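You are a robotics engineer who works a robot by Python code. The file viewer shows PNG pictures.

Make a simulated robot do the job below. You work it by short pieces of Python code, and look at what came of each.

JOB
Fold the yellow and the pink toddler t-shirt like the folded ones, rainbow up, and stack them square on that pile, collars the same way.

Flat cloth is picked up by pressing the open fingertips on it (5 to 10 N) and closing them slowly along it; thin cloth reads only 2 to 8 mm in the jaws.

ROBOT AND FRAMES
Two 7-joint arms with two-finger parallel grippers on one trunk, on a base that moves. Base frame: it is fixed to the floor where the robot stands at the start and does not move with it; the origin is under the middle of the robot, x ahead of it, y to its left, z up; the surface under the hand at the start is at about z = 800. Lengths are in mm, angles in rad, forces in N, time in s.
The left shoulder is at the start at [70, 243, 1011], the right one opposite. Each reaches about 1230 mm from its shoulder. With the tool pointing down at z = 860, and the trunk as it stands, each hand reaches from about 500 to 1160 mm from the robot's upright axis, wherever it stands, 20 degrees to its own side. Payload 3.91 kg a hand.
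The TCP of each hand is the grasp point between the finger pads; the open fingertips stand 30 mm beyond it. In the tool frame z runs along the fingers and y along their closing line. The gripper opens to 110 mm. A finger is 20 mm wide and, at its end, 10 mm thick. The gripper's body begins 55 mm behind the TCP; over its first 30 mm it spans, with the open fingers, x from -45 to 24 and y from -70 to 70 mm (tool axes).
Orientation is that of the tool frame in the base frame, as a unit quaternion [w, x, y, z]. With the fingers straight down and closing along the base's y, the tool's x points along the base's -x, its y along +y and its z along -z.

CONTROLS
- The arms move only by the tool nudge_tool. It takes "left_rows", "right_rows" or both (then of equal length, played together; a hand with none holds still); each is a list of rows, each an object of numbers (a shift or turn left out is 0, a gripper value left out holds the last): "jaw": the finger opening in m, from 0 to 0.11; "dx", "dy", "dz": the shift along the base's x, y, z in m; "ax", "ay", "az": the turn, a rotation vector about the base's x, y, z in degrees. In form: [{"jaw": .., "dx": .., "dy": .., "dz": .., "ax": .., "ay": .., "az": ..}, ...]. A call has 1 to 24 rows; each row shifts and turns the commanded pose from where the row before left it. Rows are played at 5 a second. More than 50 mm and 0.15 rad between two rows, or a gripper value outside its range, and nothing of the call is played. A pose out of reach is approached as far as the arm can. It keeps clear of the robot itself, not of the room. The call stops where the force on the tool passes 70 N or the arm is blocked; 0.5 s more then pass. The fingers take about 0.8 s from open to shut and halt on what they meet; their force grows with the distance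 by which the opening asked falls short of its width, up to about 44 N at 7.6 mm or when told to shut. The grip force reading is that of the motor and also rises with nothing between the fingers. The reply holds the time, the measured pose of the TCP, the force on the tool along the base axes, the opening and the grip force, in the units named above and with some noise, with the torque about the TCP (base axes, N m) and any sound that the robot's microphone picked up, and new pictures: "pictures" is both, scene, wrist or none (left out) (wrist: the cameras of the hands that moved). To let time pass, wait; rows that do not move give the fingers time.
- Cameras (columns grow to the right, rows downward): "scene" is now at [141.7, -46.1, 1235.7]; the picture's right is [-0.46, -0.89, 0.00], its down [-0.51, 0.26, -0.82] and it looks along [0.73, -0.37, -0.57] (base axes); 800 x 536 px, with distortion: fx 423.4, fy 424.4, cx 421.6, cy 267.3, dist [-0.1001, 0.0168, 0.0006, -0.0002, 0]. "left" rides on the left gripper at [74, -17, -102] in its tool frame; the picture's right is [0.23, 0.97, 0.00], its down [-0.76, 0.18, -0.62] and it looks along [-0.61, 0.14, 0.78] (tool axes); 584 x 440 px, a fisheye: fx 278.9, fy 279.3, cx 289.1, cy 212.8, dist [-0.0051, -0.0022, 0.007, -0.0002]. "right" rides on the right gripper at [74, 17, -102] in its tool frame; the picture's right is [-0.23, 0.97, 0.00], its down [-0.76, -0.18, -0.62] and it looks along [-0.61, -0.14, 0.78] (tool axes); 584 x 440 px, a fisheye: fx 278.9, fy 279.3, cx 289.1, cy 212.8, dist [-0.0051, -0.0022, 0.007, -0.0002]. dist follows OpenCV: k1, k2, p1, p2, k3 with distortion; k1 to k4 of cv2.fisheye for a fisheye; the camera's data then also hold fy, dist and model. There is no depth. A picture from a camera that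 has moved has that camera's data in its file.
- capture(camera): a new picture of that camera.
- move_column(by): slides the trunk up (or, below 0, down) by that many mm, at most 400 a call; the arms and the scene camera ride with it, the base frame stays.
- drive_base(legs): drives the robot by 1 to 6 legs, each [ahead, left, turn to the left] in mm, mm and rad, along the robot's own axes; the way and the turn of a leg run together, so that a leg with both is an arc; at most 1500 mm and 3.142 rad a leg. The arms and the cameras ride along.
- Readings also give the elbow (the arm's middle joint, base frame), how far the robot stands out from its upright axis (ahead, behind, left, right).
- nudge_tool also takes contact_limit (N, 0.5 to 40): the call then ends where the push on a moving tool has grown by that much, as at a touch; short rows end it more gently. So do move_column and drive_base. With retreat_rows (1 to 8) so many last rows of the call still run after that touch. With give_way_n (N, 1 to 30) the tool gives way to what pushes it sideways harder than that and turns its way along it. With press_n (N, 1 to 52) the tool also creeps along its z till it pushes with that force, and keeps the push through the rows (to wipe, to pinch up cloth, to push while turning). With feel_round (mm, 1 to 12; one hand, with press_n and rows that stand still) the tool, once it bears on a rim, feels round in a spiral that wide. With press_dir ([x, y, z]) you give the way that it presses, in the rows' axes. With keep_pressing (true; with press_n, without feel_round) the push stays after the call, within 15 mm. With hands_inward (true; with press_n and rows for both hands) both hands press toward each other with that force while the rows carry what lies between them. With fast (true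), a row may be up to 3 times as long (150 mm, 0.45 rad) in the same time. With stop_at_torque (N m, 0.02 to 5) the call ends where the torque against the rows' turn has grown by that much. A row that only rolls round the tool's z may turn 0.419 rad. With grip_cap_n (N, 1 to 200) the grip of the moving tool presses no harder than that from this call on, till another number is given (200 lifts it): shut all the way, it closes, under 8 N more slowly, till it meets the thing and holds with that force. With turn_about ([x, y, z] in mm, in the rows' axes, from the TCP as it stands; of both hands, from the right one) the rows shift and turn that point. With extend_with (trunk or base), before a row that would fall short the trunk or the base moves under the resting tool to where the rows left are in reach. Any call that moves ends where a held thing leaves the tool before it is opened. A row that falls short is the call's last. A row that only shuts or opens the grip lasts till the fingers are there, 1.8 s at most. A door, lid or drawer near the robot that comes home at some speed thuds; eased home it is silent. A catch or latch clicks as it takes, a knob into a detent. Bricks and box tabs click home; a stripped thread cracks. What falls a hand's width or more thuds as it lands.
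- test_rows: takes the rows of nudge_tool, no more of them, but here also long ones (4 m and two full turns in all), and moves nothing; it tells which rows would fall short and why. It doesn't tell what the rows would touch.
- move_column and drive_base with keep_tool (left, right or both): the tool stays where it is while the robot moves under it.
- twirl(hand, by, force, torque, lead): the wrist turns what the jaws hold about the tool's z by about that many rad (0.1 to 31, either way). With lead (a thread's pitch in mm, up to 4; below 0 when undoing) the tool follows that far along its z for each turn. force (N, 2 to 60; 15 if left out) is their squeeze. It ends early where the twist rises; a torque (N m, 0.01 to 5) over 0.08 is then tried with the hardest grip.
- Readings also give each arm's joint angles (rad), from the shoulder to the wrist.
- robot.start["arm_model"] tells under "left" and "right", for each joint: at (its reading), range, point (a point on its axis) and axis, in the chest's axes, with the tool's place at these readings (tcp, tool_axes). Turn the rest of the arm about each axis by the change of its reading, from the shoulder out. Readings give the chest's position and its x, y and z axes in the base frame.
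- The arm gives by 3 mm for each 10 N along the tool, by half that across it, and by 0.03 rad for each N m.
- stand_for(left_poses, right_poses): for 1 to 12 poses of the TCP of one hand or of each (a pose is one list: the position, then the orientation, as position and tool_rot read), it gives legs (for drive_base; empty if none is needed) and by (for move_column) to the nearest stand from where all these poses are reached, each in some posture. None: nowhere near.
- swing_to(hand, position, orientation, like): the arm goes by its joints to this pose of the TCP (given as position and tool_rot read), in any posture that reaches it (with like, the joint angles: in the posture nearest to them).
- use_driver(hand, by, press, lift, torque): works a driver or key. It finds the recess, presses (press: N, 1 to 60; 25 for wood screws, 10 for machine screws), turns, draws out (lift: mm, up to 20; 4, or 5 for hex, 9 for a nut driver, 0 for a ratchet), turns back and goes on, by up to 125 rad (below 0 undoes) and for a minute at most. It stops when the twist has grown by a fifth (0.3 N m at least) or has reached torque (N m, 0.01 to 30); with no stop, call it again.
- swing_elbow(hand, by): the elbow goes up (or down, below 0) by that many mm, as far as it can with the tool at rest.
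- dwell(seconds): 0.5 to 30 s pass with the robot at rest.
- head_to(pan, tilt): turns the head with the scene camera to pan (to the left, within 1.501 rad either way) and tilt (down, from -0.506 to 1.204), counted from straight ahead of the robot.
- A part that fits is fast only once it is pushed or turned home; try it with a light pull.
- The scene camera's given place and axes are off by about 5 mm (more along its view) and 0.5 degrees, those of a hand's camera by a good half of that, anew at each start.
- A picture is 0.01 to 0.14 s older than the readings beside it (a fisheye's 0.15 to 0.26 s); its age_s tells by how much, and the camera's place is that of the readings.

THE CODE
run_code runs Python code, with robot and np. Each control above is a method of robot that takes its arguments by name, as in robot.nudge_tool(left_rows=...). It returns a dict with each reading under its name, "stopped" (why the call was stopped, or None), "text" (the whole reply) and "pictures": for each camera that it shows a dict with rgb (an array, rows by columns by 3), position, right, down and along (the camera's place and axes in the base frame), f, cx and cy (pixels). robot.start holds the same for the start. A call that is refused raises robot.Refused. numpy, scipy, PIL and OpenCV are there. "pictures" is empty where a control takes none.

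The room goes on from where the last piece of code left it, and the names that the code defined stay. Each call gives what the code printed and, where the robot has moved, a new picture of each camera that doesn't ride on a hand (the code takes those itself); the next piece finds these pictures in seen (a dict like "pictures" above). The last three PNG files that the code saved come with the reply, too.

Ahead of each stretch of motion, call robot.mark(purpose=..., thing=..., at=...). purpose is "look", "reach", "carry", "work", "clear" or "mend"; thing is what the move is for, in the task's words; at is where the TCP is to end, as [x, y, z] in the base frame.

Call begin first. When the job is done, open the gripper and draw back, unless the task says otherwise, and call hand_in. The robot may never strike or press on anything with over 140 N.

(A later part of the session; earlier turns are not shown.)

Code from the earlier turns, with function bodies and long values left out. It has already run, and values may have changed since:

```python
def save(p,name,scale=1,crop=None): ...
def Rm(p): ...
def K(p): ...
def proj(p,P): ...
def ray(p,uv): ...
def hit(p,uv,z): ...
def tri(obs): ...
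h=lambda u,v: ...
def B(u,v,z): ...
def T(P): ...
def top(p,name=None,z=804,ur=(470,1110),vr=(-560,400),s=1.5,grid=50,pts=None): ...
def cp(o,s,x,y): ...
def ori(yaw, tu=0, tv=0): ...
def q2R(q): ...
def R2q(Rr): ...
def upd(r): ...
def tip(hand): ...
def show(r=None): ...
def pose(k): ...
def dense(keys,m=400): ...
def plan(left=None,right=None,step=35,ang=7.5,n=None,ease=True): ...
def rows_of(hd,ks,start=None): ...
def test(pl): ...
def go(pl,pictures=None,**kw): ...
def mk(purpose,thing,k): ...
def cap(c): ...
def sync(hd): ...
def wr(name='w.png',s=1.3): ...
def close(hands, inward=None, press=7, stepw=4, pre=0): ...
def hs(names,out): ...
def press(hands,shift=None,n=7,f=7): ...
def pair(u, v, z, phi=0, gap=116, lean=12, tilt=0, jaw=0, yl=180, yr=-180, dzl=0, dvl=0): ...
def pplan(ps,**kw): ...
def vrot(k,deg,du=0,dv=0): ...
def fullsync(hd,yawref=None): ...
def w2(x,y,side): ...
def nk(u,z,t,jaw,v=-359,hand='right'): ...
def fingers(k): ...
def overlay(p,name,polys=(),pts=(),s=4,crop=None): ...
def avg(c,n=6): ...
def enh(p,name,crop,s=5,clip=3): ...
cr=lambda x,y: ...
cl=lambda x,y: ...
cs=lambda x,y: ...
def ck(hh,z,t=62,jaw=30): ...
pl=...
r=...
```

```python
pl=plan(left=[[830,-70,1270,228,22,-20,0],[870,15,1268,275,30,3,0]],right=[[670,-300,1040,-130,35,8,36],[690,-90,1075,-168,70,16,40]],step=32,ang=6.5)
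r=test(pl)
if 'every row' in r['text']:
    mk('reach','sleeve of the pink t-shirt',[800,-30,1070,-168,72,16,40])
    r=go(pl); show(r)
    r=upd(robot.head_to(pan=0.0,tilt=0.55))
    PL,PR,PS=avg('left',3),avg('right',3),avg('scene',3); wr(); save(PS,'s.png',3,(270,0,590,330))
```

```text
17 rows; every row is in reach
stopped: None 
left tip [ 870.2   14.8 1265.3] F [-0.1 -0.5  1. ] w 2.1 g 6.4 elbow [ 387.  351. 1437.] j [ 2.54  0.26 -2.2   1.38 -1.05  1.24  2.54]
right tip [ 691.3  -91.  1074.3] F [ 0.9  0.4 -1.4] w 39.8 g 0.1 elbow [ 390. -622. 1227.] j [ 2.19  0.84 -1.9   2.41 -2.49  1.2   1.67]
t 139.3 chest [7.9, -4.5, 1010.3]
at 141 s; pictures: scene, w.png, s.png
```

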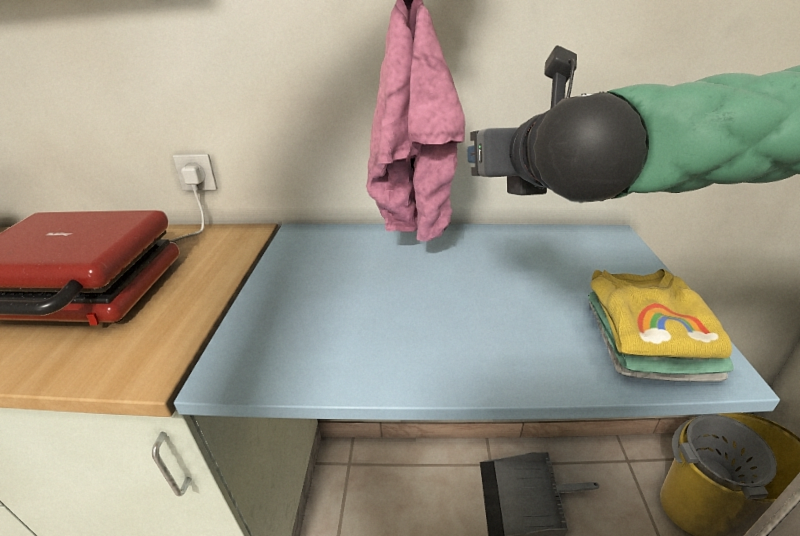

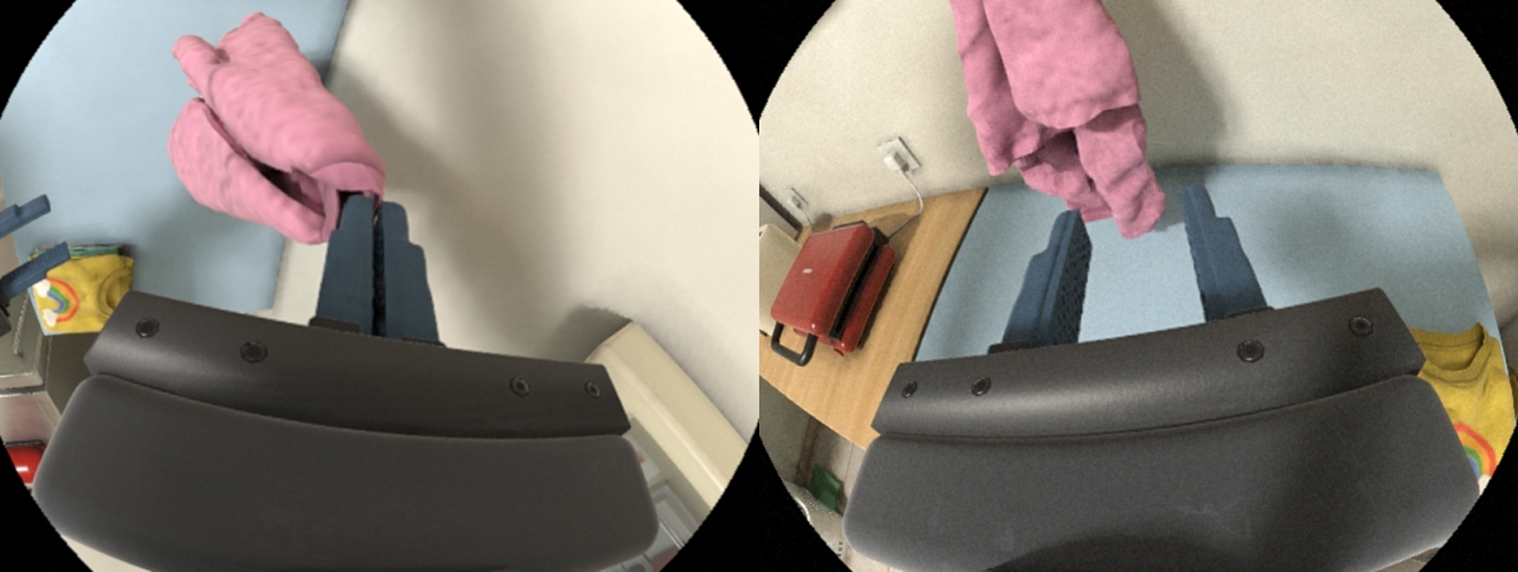

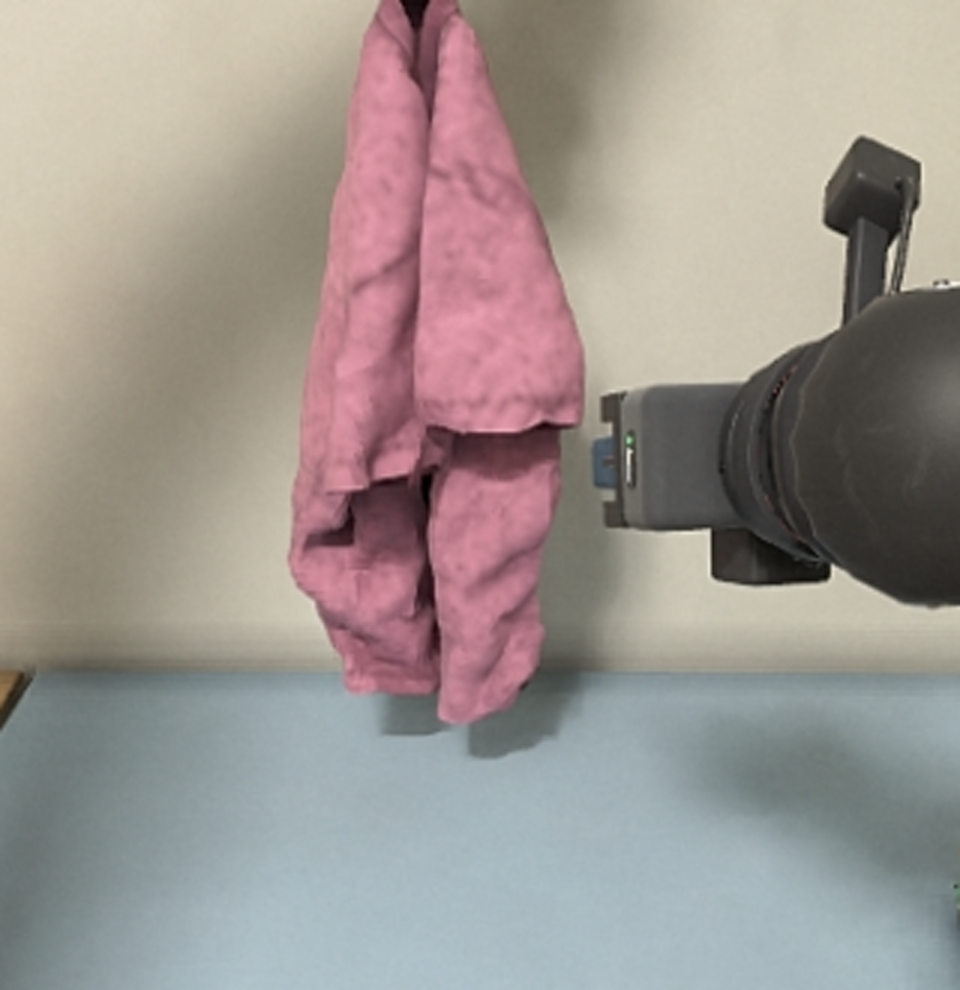

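```python
print('cabinet shadow end on wall'); v=ray(PS,(205,2)); o=PS['position']; t=(1050-T(o)[0])/T(v)[0]; print(T(o+v*t).round())
enh(PR,'a.png',(130,0,340,200),5,2); enh(PS,'b.png',(350,50,480,250),5,2); hs(['a.png','b.png'],'ab.png'); enh(PL,'c.png',(110,0,320,200),5,2)
```

```text
cabinet shadow end on wall
[1050.  407. 1268.]
at 141 s; pictures: b.png, ab.png, c.png
```

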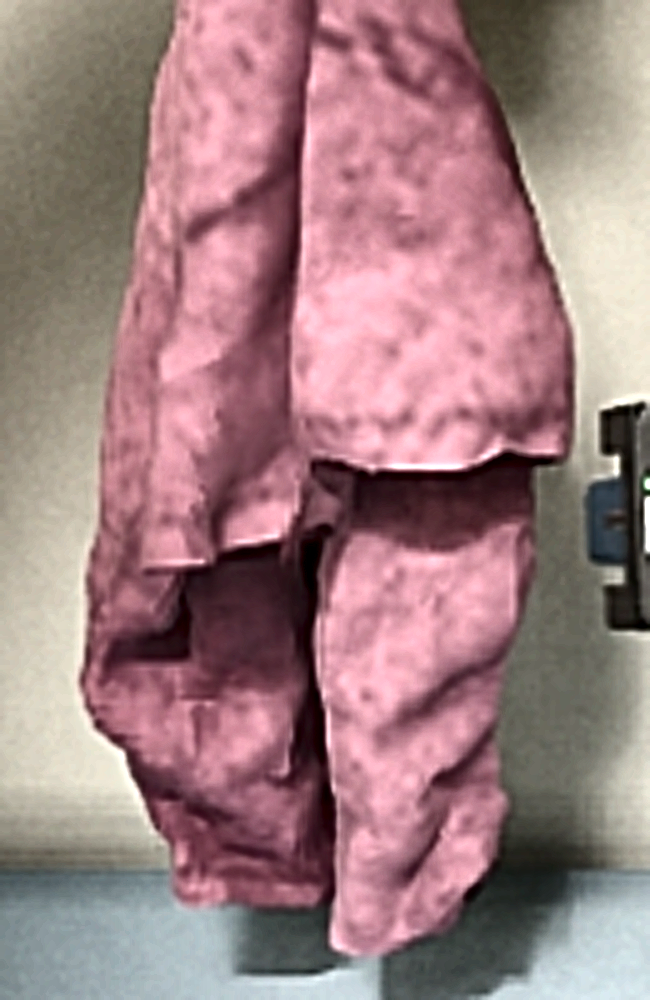

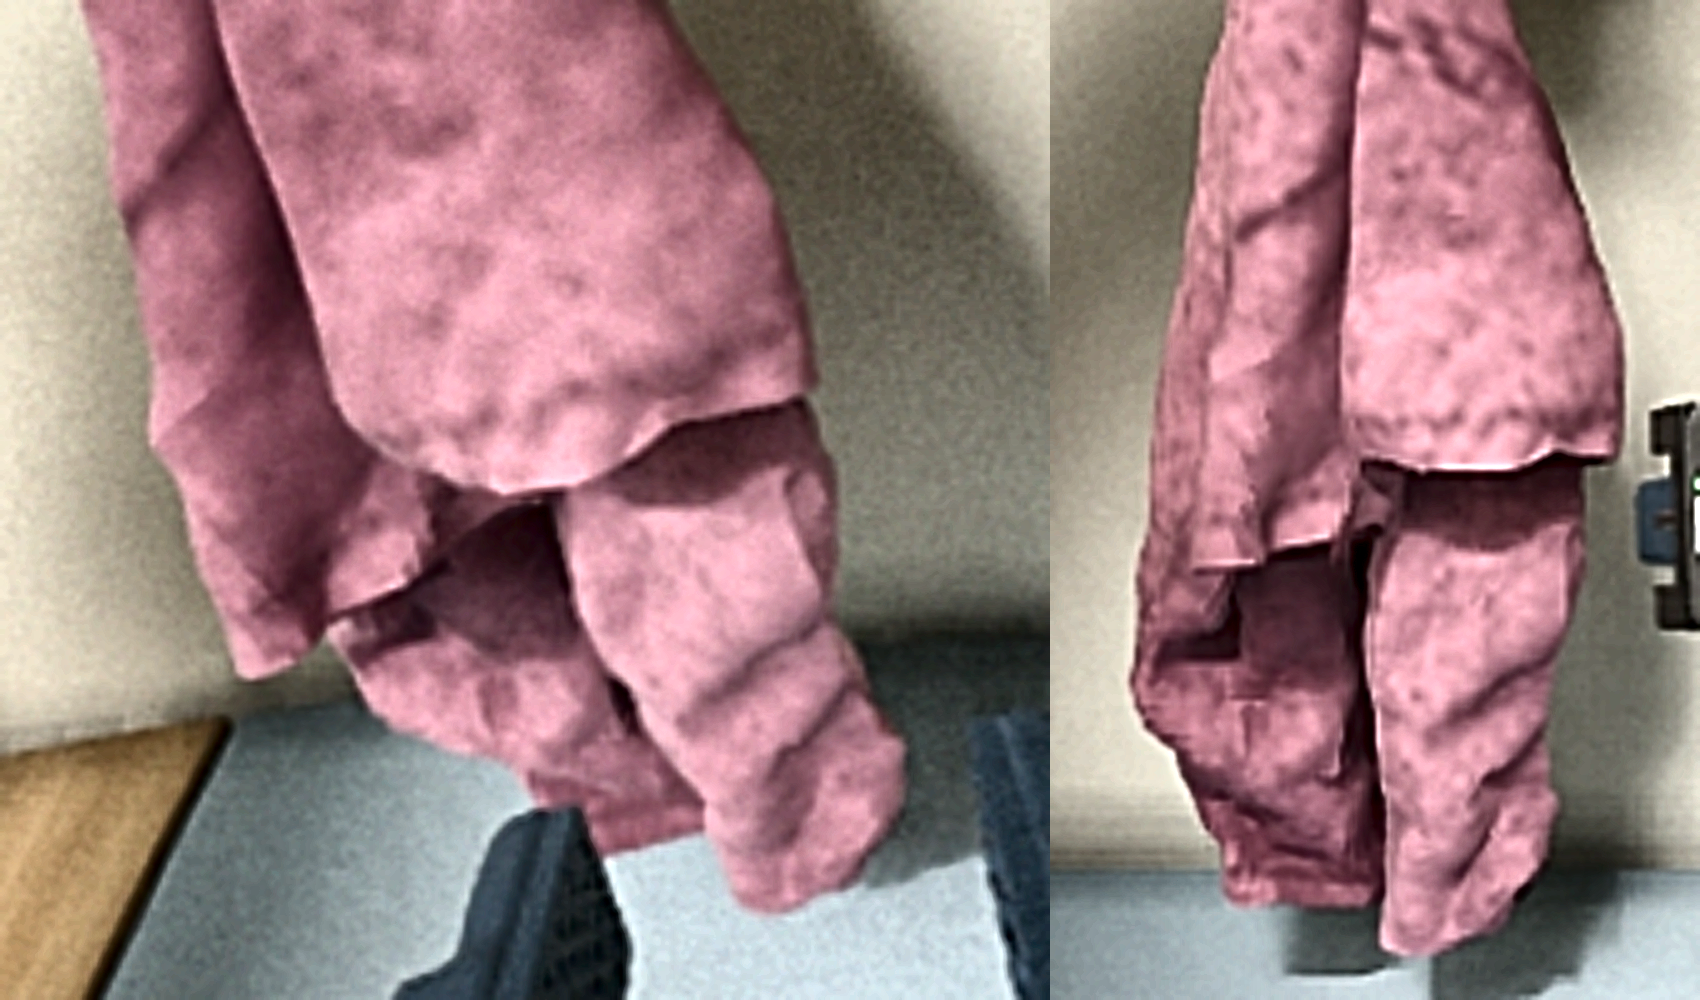

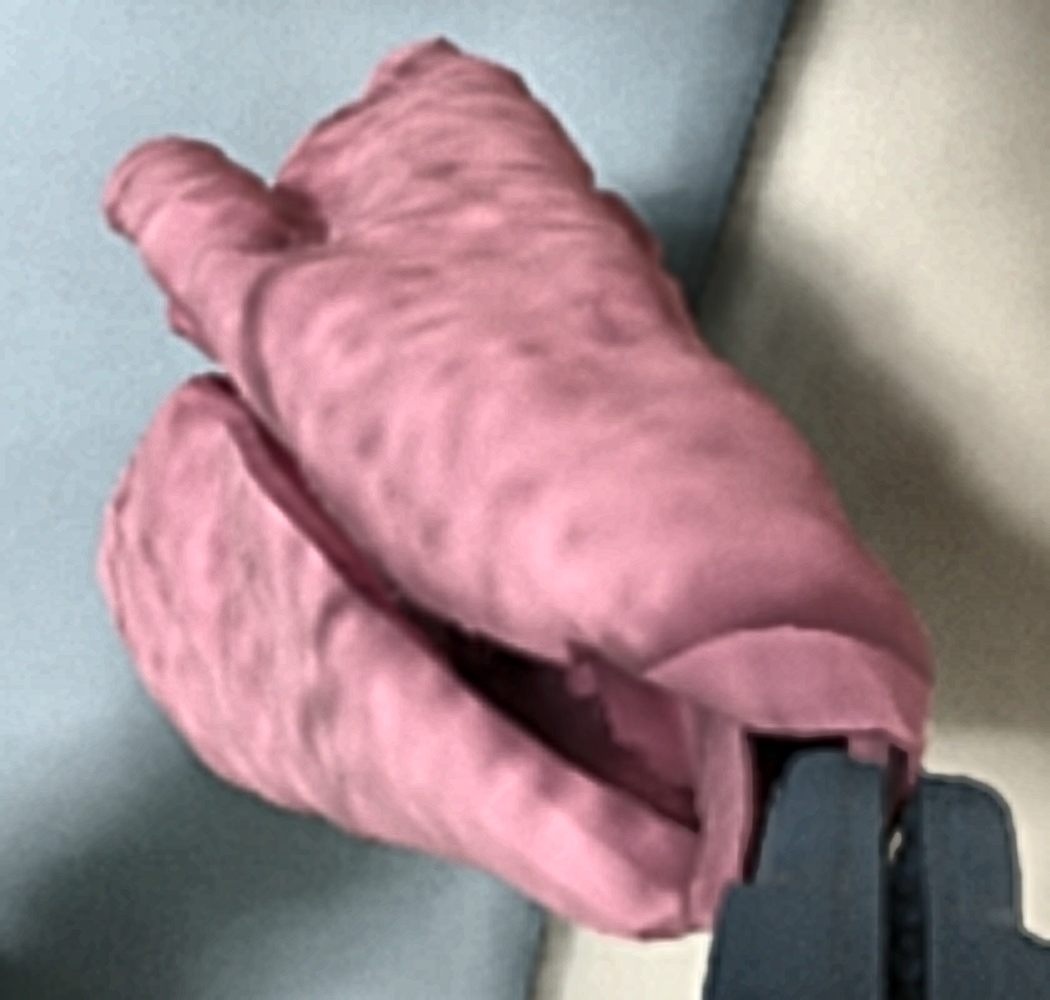

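```python
cr=lambda x,y:cp((130,0),5,x,y); cl=lambda x,y:cp((110,0),5,x,y); cs=lambda x,y:cp((350,50),5,x,y)
for n,l,r_,s in [('R cuff tip',(205,377),(352,428),(303,455)),('R cuff mid',(110,520),(500,493),(385,470)),('R cuff kink',None,(680,425),(505,448)),('R cuff under',None,(818,388),(566,460)),('R armpit',None,(775,195),(570,320)),('L cuff a',(110,205),(243,678),(143,570)),('L cuff b',None,(407,583),(282,540)),('L cuff c',None,(318,640),(215,560)),('L fold',None,(152,435),(160,375)),('L seam',None,(130,218),(188,238)),('hem R',None,(765,910),(345,952)),('hem L',None,(605,855),(180,903)),('hem R2',None,(903,745),(507,797))]:
    obs=[(p,f(*q)) for p,f,q in ((PL,cl,l),(PR,cr,r_),(PS,cs,s)) if q]
    if len(obs)>1: X,e=tri(obs); print(n,T(X).round(),e)
print(T(PL['position']),T(PR['position']),T(PS['position']))
top(PL,'a.png',z=1060,ur=(740,960),vr=(-100,120),s=4,grid=20)
```

```text
R cuff tip [ 814.   17. 1066.] [[0.1, -1.1], [3.4, 5.1], [-0.6, -4.2]]
R cuff mid [ 797.  -14. 1060.] [[0.7, -3.5], [-1.6, 0.6], [3.3, -0.7]]
R cuff kink [ 812.  -47. 1061.] [[-0.9, -0.9], [0.4, 0.6]]
R cuff under [ 835.  -68. 1052.] [[-0.5, -0.4], [0.2, 0.3]]
R armpit [ 840.  -68. 1094.] [[-1.3, -1.7], [0.5, 1.2]]
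L cuff a [ 788.   57. 1033.] [[0.7, -7.2], [-0.4, 1.0], [5.6, -1.1]]
L cuff b [ 813.   24. 1032.] [[0.1, 0.1], [-0.0, -0.1]]
L cuff c [ 802.   45. 1029.] [[0.0, 0.0], [-0.0, -0.0]]
L fold [ 809.   60. 1086.] [[0.2, 0.3], [-0.1, -0.2]]
L seam [ 826.   51. 1125.] [[1.1, 2.1], [-0.2, -1.8]]
hem R [864.   2. 853.] [[-1.9, -1.2], [1.5, 1.2]]
hem L [890.  65. 859.] [[-3.1, -2.2], [2.5, 2.4]]
hem R2 [869. -56. 917.] [[-0.8, -0.5], [0.5, 0.4]]
[ 783.2629782    80.33627442 1371.5       ] [ 595.6441828  -132.25179583 1185.2       ] [ 153.70050183   -1.79324741 1240.        ]
at 141 s; pictures: a.png
```

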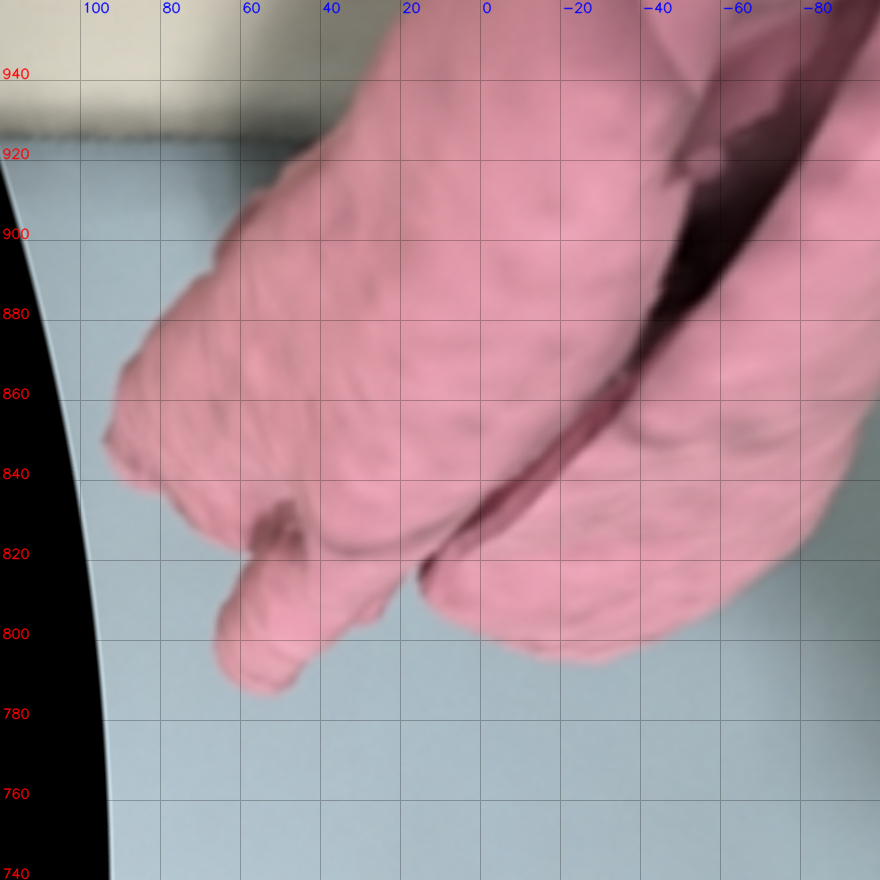

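```python
def match(pa,uva,pb,curve):
    c=np.array(curve,float); t=np.linspace(0,len(c)-1,200); cc=np.stack([np.interp(t,np.arange(len(c)),c[:,j]) for j in (0,1)],1)
    best=None
    for q in cc:
        X,e=tri([(pa,uva),(pb,q)]); s=np.abs(e).sum()
        if best is None or s<best[0]: best=(s,X)
    return T(best[1]).round(),round(best[0],1)
Lcurve=[cl(*q) for q in [(225,385),(300,480),(385,600),(470,690),(580,780),(690,835)]]
Rcurve=[cr(*q) for q in [(215,0),(250,120),(290,250),(335,400)]]
for q in [(413,22),(412,40),(411,57),(410,75),(409,95),(408,115),(408,130)]:
    print(q,match(PS,q,PL,Lcurve),match(PS,q,PR,Rcurve))
Lout=[cl(*q) for q in [(105,560),(140,680),(230,775),(350,835),(480,880),(600,935)]]
for q in [(429,15),(436,35),(444,57),(452,80),(460,105)]: print('outer',q,match(PS,q,PL,Lout))
enh(PS,'b.png',(355,0,475,150),8,2)
```

```text
(413, 22) (array([ 838.,   11., 1226.]), np.float64(0.1)) (array([ 812.,    6., 1195.]), np.float64(75.2))
(412, 40) (array([ 832.,   13., 1202.]), np.float64(0.1)) (array([ 824.,   11., 1183.]), np.float64(44.3))
(411, 57) (array([ 828.,   14., 1180.]), np.float64(0.1)) (array([ 831.,   14., 1171.]), np.float64(17.7))
(410, 75) (array([ 825.,   16., 1155.]), np.float64(0.1)) (array([ 831.,   16., 1154.]), np.float64(0.0))
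(409, 95) (array([ 821.,   18., 1127.]), np.float64(0.0)) (array([ 826.,   18., 1126.]), np.float64(0.2))
(408, 115) (array([ 816.,   20., 1098.]), np.float64(0.2)) (array([ 821.,   20., 1097.]), np.float64(0.0))
(408, 130) (array([ 817.,   18., 1076.]), np.float64(3.0)) (array([ 816.,   20., 1077.]), np.float64(3.6))
outer (429, 15) (array([ 847.,  -12., 1235.]), np.float64(0.0))
outer (436, 35) (array([ 844.,  -22., 1208.]), np.float64(0.0))
outer (444, 57) (array([ 839.,  -35., 1179.]), np.float64(0.0))
outer (452, 80) (array([ 834.,  -47., 1146.]), np.float64(0.1))
outer (460, 105) (array([ 829.,  -60., 1110.]), np.float64(0.0))
at 141 s; pictures: b.png
```

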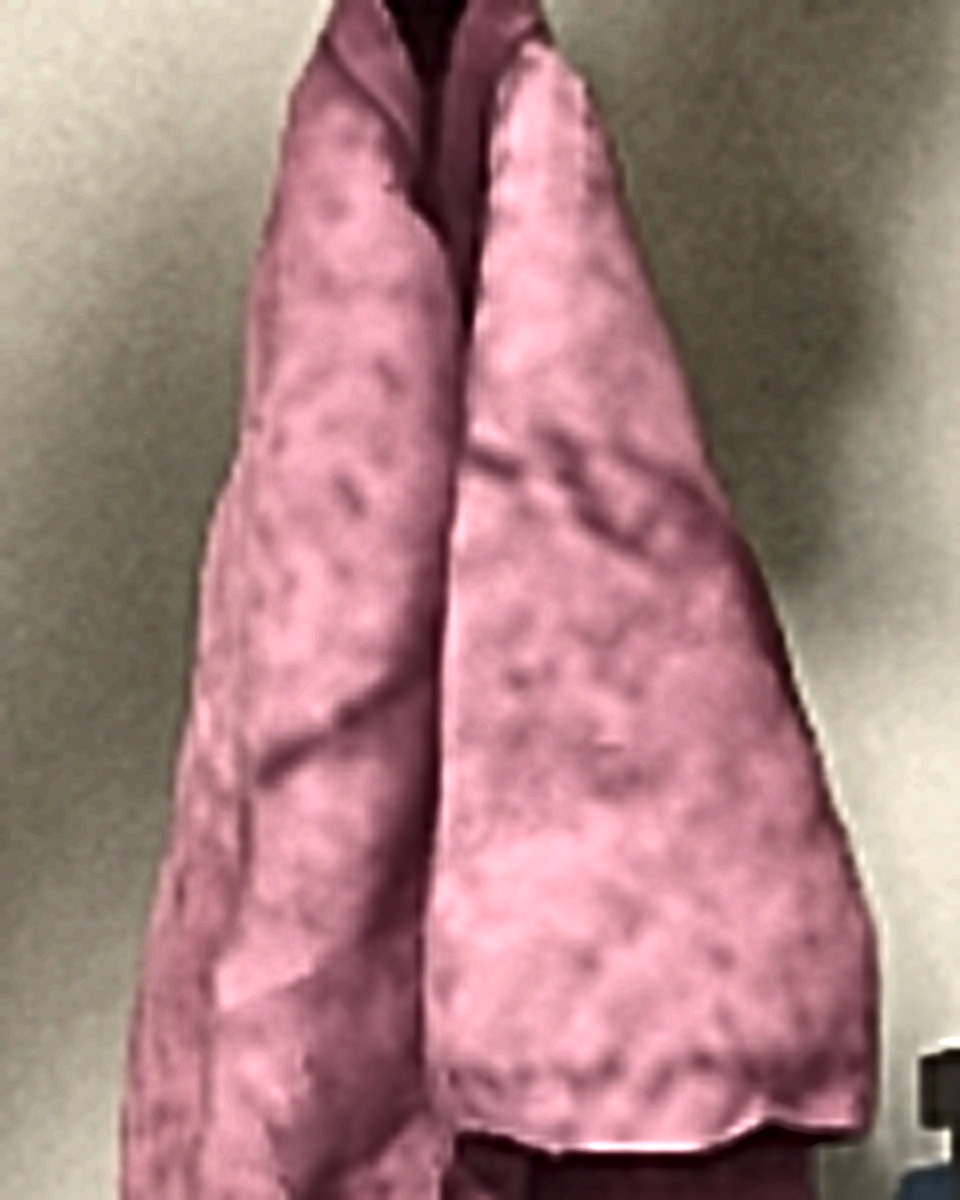

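```python
def sk(u,v,z,jaw,hd=-4,t=85): return [u,v,z,-180+hd,t*np.cos(np.radians(hd)),t*np.sin(np.radians(hd)),jaw]
mk('reach','shoulder of the pink t-shirt',sk(852,-15,1165,66))
pl=plan(right=[sk(740,-40,1135,60,hd=4,t=80),sk(790,-11,1168,66)],step=25)
r=test(pl)
if 'every row' in r['text']:
    r=go(pl); show(r); PL,PR,PS=avg('left',3),avg('right',3),avg('scene',3)
    g=list(fingers(sk(852,-15,1165,66)))+list(fingers(sk(824,-13,1166,66)))
    overlay(PR,'a.png',g,[B(828,14,1180),B(825,16,1155)],s=3,crop=(130,0,450,290)); overlay(PL,'b.png',g,[B(828,14,1180),B(825,16,1155)],s=3,crop=(40,0,360,290)); hs(['a.png','b.png'],'ab.png')
```

```text
8 rows; every row is in reach
stopped: None 
left tip [ 870.2   15.7 1264.7] F [ 0.  -0.3  1.1] w 2.1 g 6.5 elbow [ 386.  351. 1438.] j [ 2.55  0.26 -2.2   1.38 -1.05  1.24  2.54]
right tip [ 790.5  -12.1 1168. ] F [ 1.   0.2 -1.5] w 66.7 g 0.0 elbow [ 471. -479. 1288.] j [ 2.2   0.52 -1.87  2.11 -2.59  1.51  1.8 ]
t 144.2 chest [9.0, -3.5, 1009.8]
at 144 s; pictures: scene, a.png, b.png, ab.png
```

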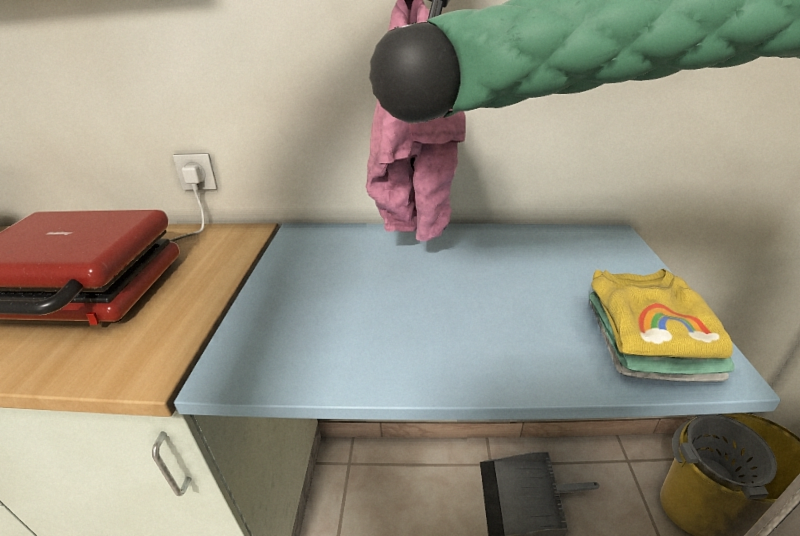

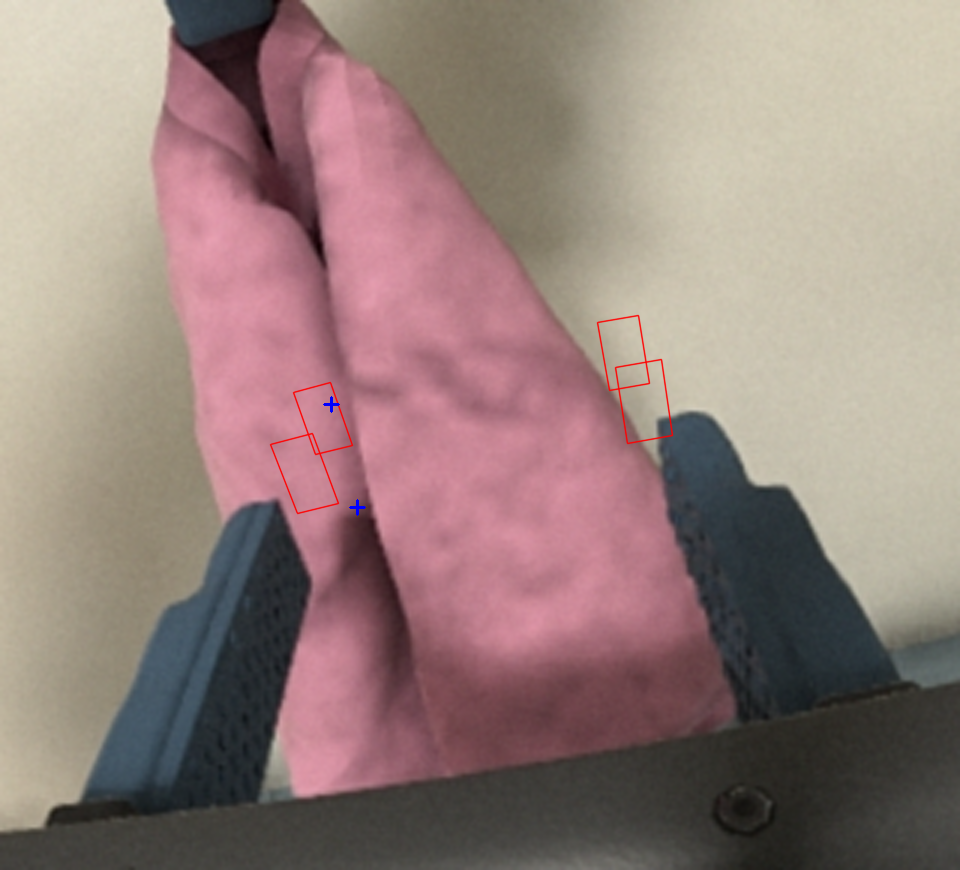

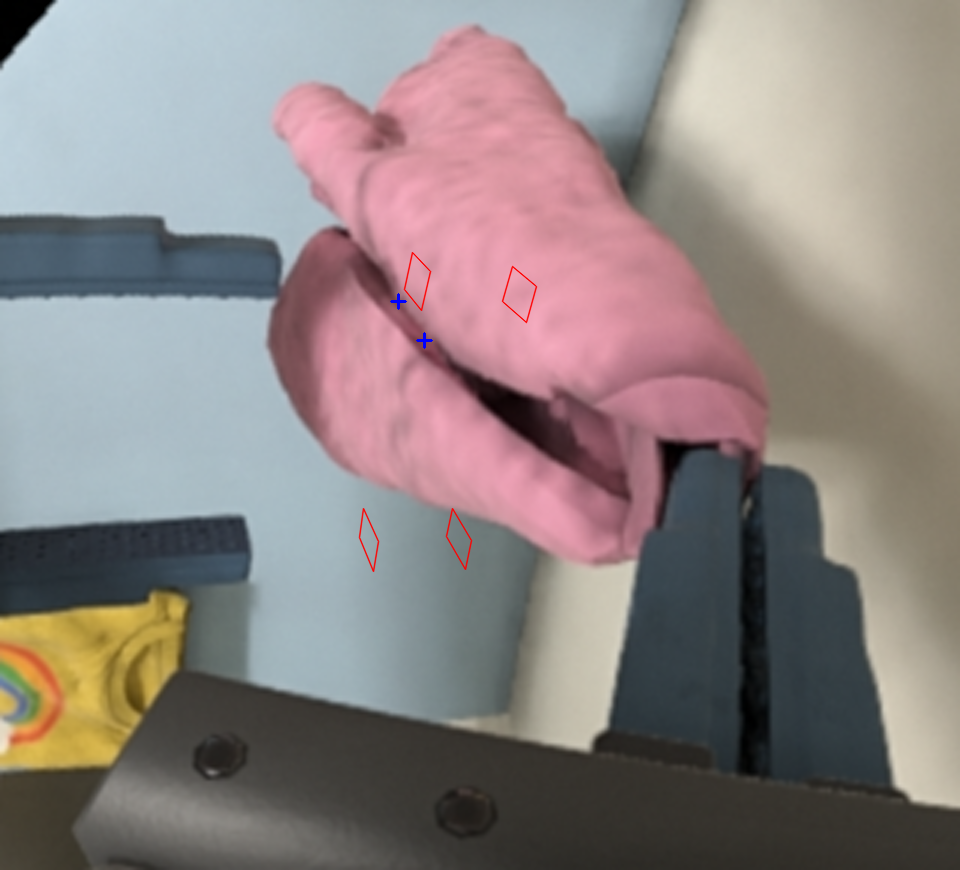

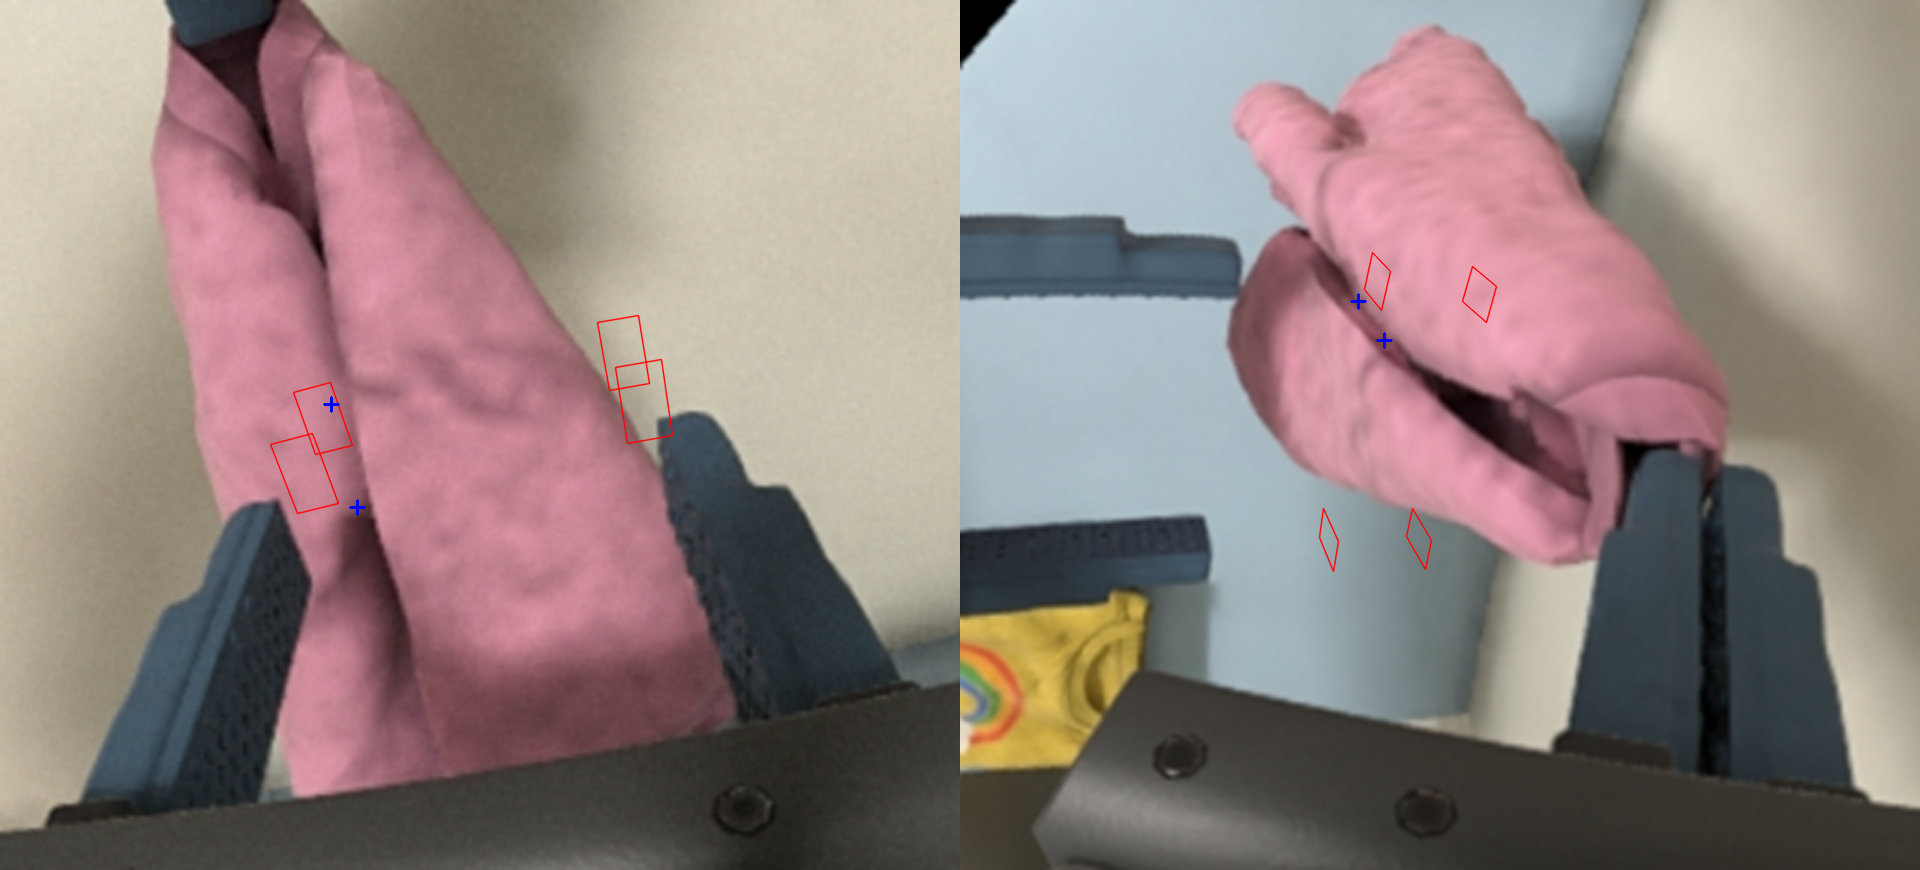

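```python
r=go(plan(right=[sk(820,-14,1168,62),sk(849,-17,1166,62)],step=12)); show(r); wr('w0.png')
r=go(dict(right=np.array([sk(849,-17+i*0.5,1166,w) for i,w in enumerate((54,46,38,30,22,14,7,0))]))); show(r); wr()
```

```text
stopped: None 
left tip [ 870.4   15.6 1264.6] F [-0.2 -0.3  1.1] w 2.1 g 6.4 elbow [ 386.  352. 1438.] j [ 2.55  0.26 -2.2   1.39 -1.05  1.24  2.54]
right tip [ 849.2  -17.7 1165.1] F [ 0.6  0.4 -1.7] w 62.8 g 0.0 elbow [ 481. -476. 1277.] j [ 2.17  0.51 -1.89  2.   -2.62  1.41  1.77]
t 145.7 chest [9.3, -3.7, 1010.4]
stopped: None 
left tip [ 870.2   15.7 1264.7] F [-0.2 -0.3  0.9] w 2.1 g 6.2 elbow [ 386.  352. 1438.] j [ 2.55  0.26 -2.2   1.39 -1.05  1.24  2.54]
right tip [ 849.9  -14.8 1165.6] F [ 0.3  0.3 -1.8] w 3.0 g 44.0 elbow [ 483. -473. 1276.] j [ 2.16  0.5  -1.89  1.99 -2.62  1.42  1.76]
t 149.5 chest [9.2, -3.6, 1010.4]
at 150 s; pictures: scene, w0.png, w.png
```

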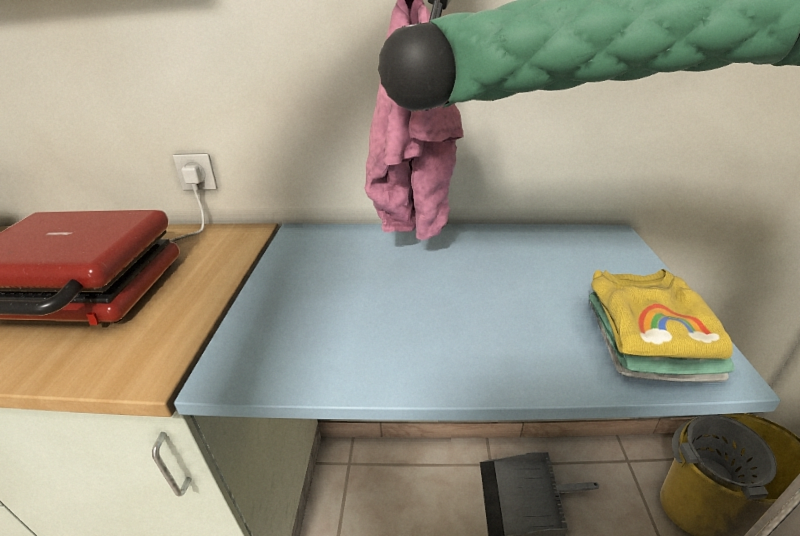

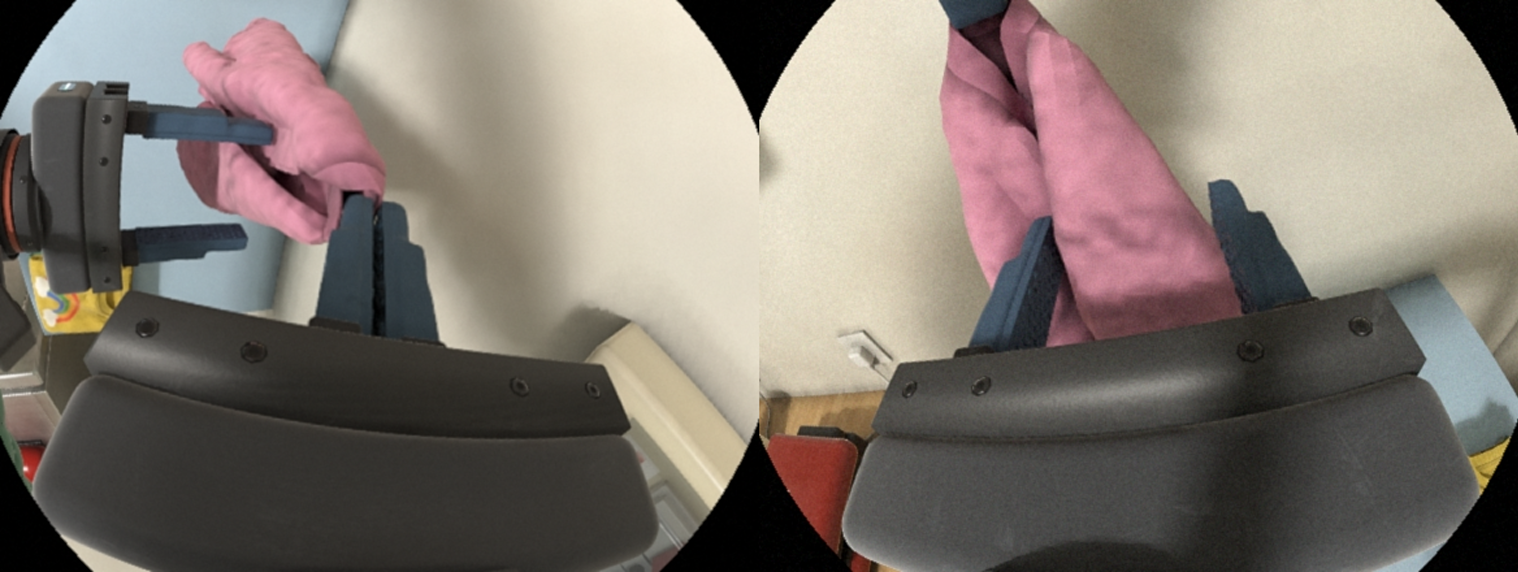

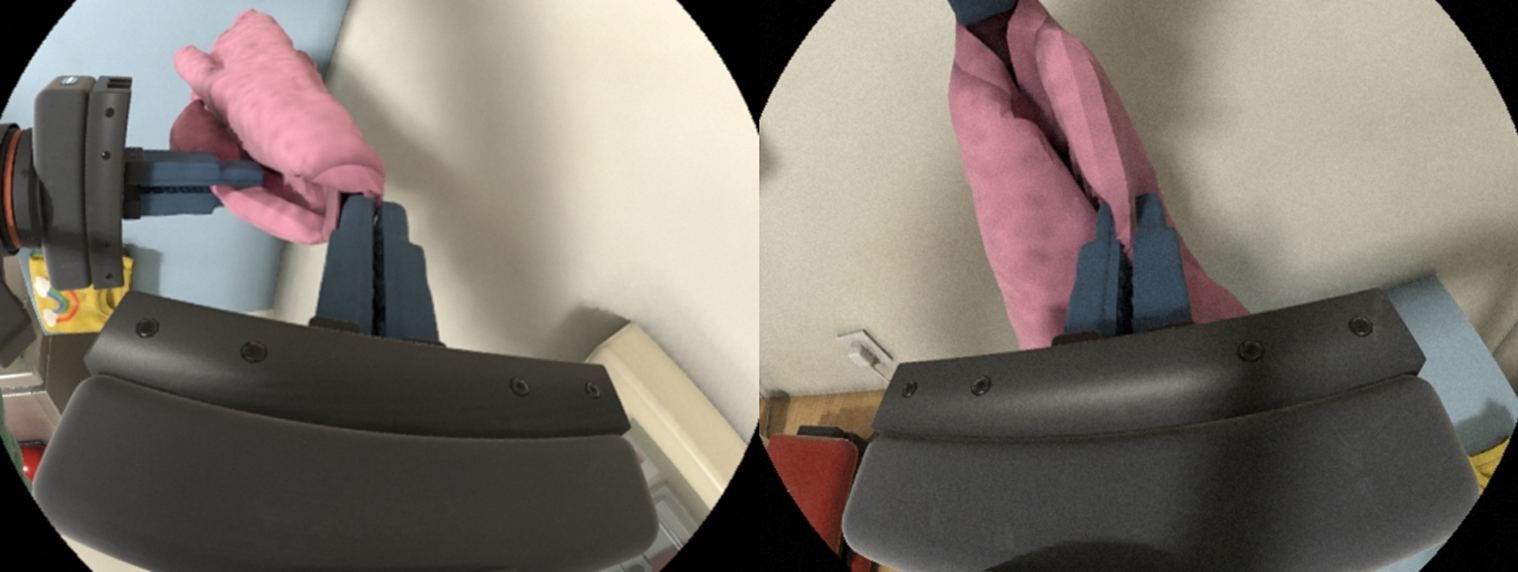

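```python
mk('work','spread the pink t-shirt by its shoulders',[860,-65,1305,-90,15,5,0])
pl=plan(right=[[848,-62,1200,-145,60,20,0],[856,-86,1255,-105,30,22,0],[860,-65,1305,-90,15,5,0]],left=[[870,15,1268,275,30,0,0],[868,14,1255,272,25,-18,0],[865,0,1226,270,15,-45,0]],step=22,ang=7)
d=np.linalg.norm(pl['left'][:,:3]-pl['right'][:,:3],axis=1); print(d.round())
r=test(pl)
if 'every row' in r['text']:
    r=go(pl); show(r); wr(); save(cap('scene'),'s.png',3,(300,0,620,330))
```

```text
[108. 107. 106. 106. 106. 105. 104. 103. 102. 102. 101. 101. 101. 100.
  98.  98. 100. 102.]
18 rows; every row is in reach
stopped: None 
left tip [ 864.6    2.  1223.6] F [-0.3 -0.3  2.9] w 2.1 g 6.2 elbow [ 453.  504. 1292.] j [ 2.23  0.57 -1.86  1.47 -0.69  0.95  2.33]
right tip [ 859.6  -64.  1304.4] F [ 0.7  0.5 -2.3] w 3.0 g 44.1 elbow [ 451. -414. 1355.] j [ 2.32  0.39 -1.8   1.21 -1.08  1.63 -0.76]
t 153.8 chest [10.6, -2.3, 1009.2]
at 154 s; pictures: scene, w.png, s.png
```

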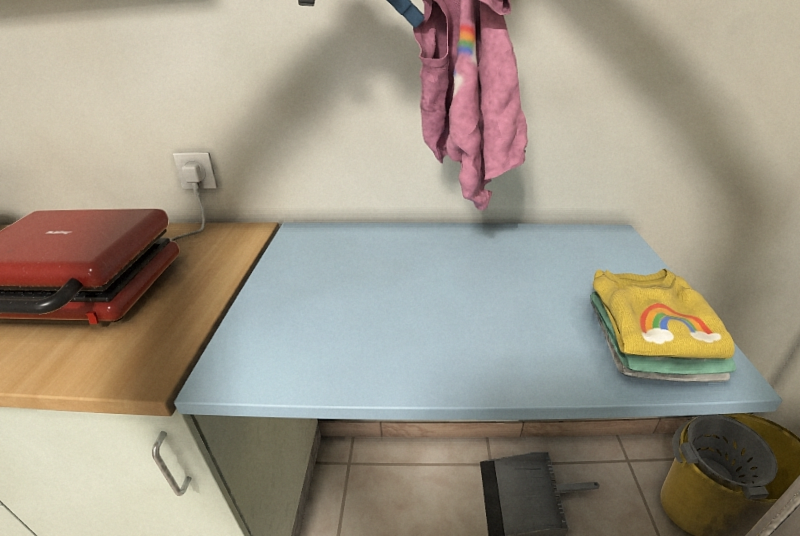

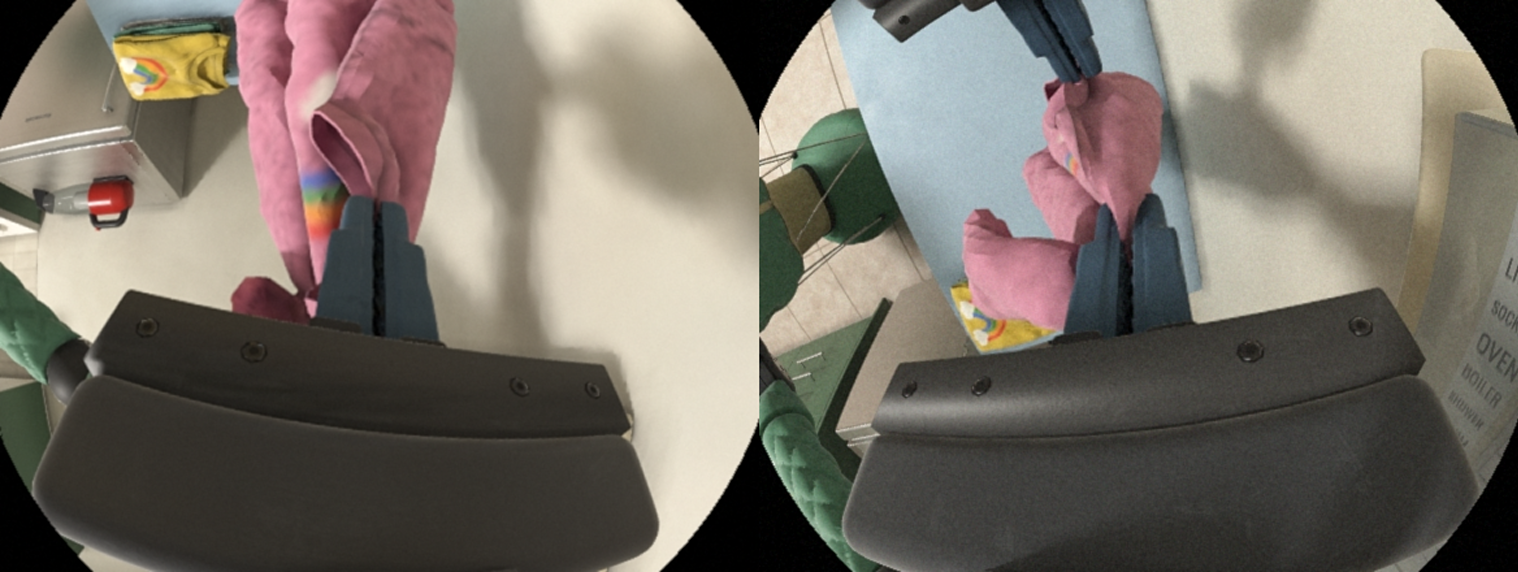

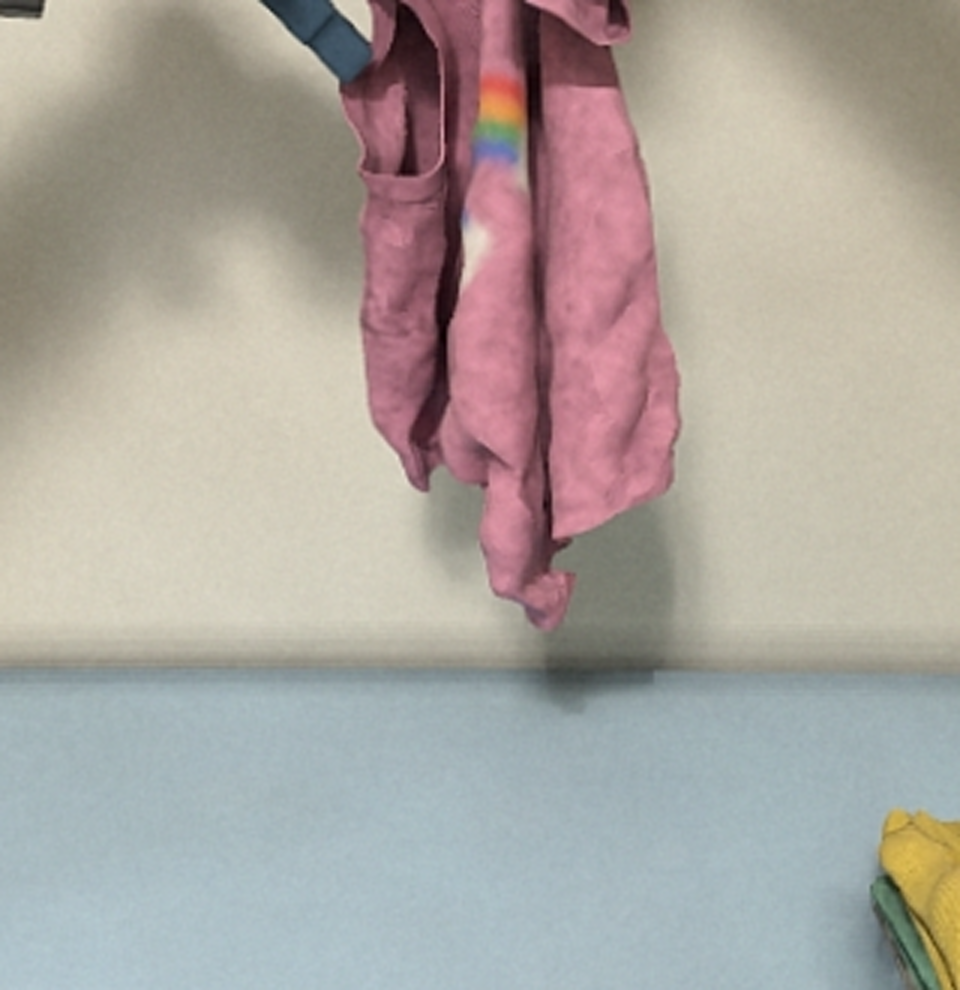

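```python
def lk(u,v,z,jaw,hd=-45,t=80): return [u,v,z,180+hd,t*np.cos(np.radians(hd)),t*np.sin(np.radians(hd)),jaw]
pl=plan(left=[[865,0,1226,270,15,-45,18],[855,40,1255,260,18,-45,25],[800,85,1210,200,35,-52,40],lk(760,70,1130,50)],step=25,ang=8)
r=test(pl)
if 'every row' in r['text']:
    mk('clear','collar of the pink t-shirt',[855,40,1255,260,18,-45,25])
    r=go(dict(left=np.array([[865,0,1226,270,15,-45,18]])))
    mk('reach','other shoulder of the pink t-shirt',lk(840,-20,1090,50))
    r=go(plan(left=[[855,40,1255,260,18,-45,25],[800,85,1210,200,35,-52,40],lk(760,70,1130,50)],step=25,ang=8)); show(r)
    PL,PR,PS=avg('left',3),avg('right',3),avg('scene',3); wr(); save(PS,'s.png',3,(300,0,620,330))
```

```text
21 rows; every row is in reach
stopped: None 
left tip [ 759.7   71.1 1128. ] F [-0.2 -1.   2.6] w 49.9 g 0.1 elbow [ 374.  670. 1148.] j [ 2.01  0.98 -1.74  2.17 -2.35  0.44  1.12]
right tip [ 859.9  -63.5 1305. ] F [ 0.7 -0.1 -1.3] w 3.0 g 44.2 elbow [ 452. -414. 1355.] j [ 2.32  0.39 -1.8   1.21 -1.08  1.62 -0.76]
t 162.8 chest [9.8, -1.3, 1010.1]
at 163 s; pictures: scene, w.png, s.png
```

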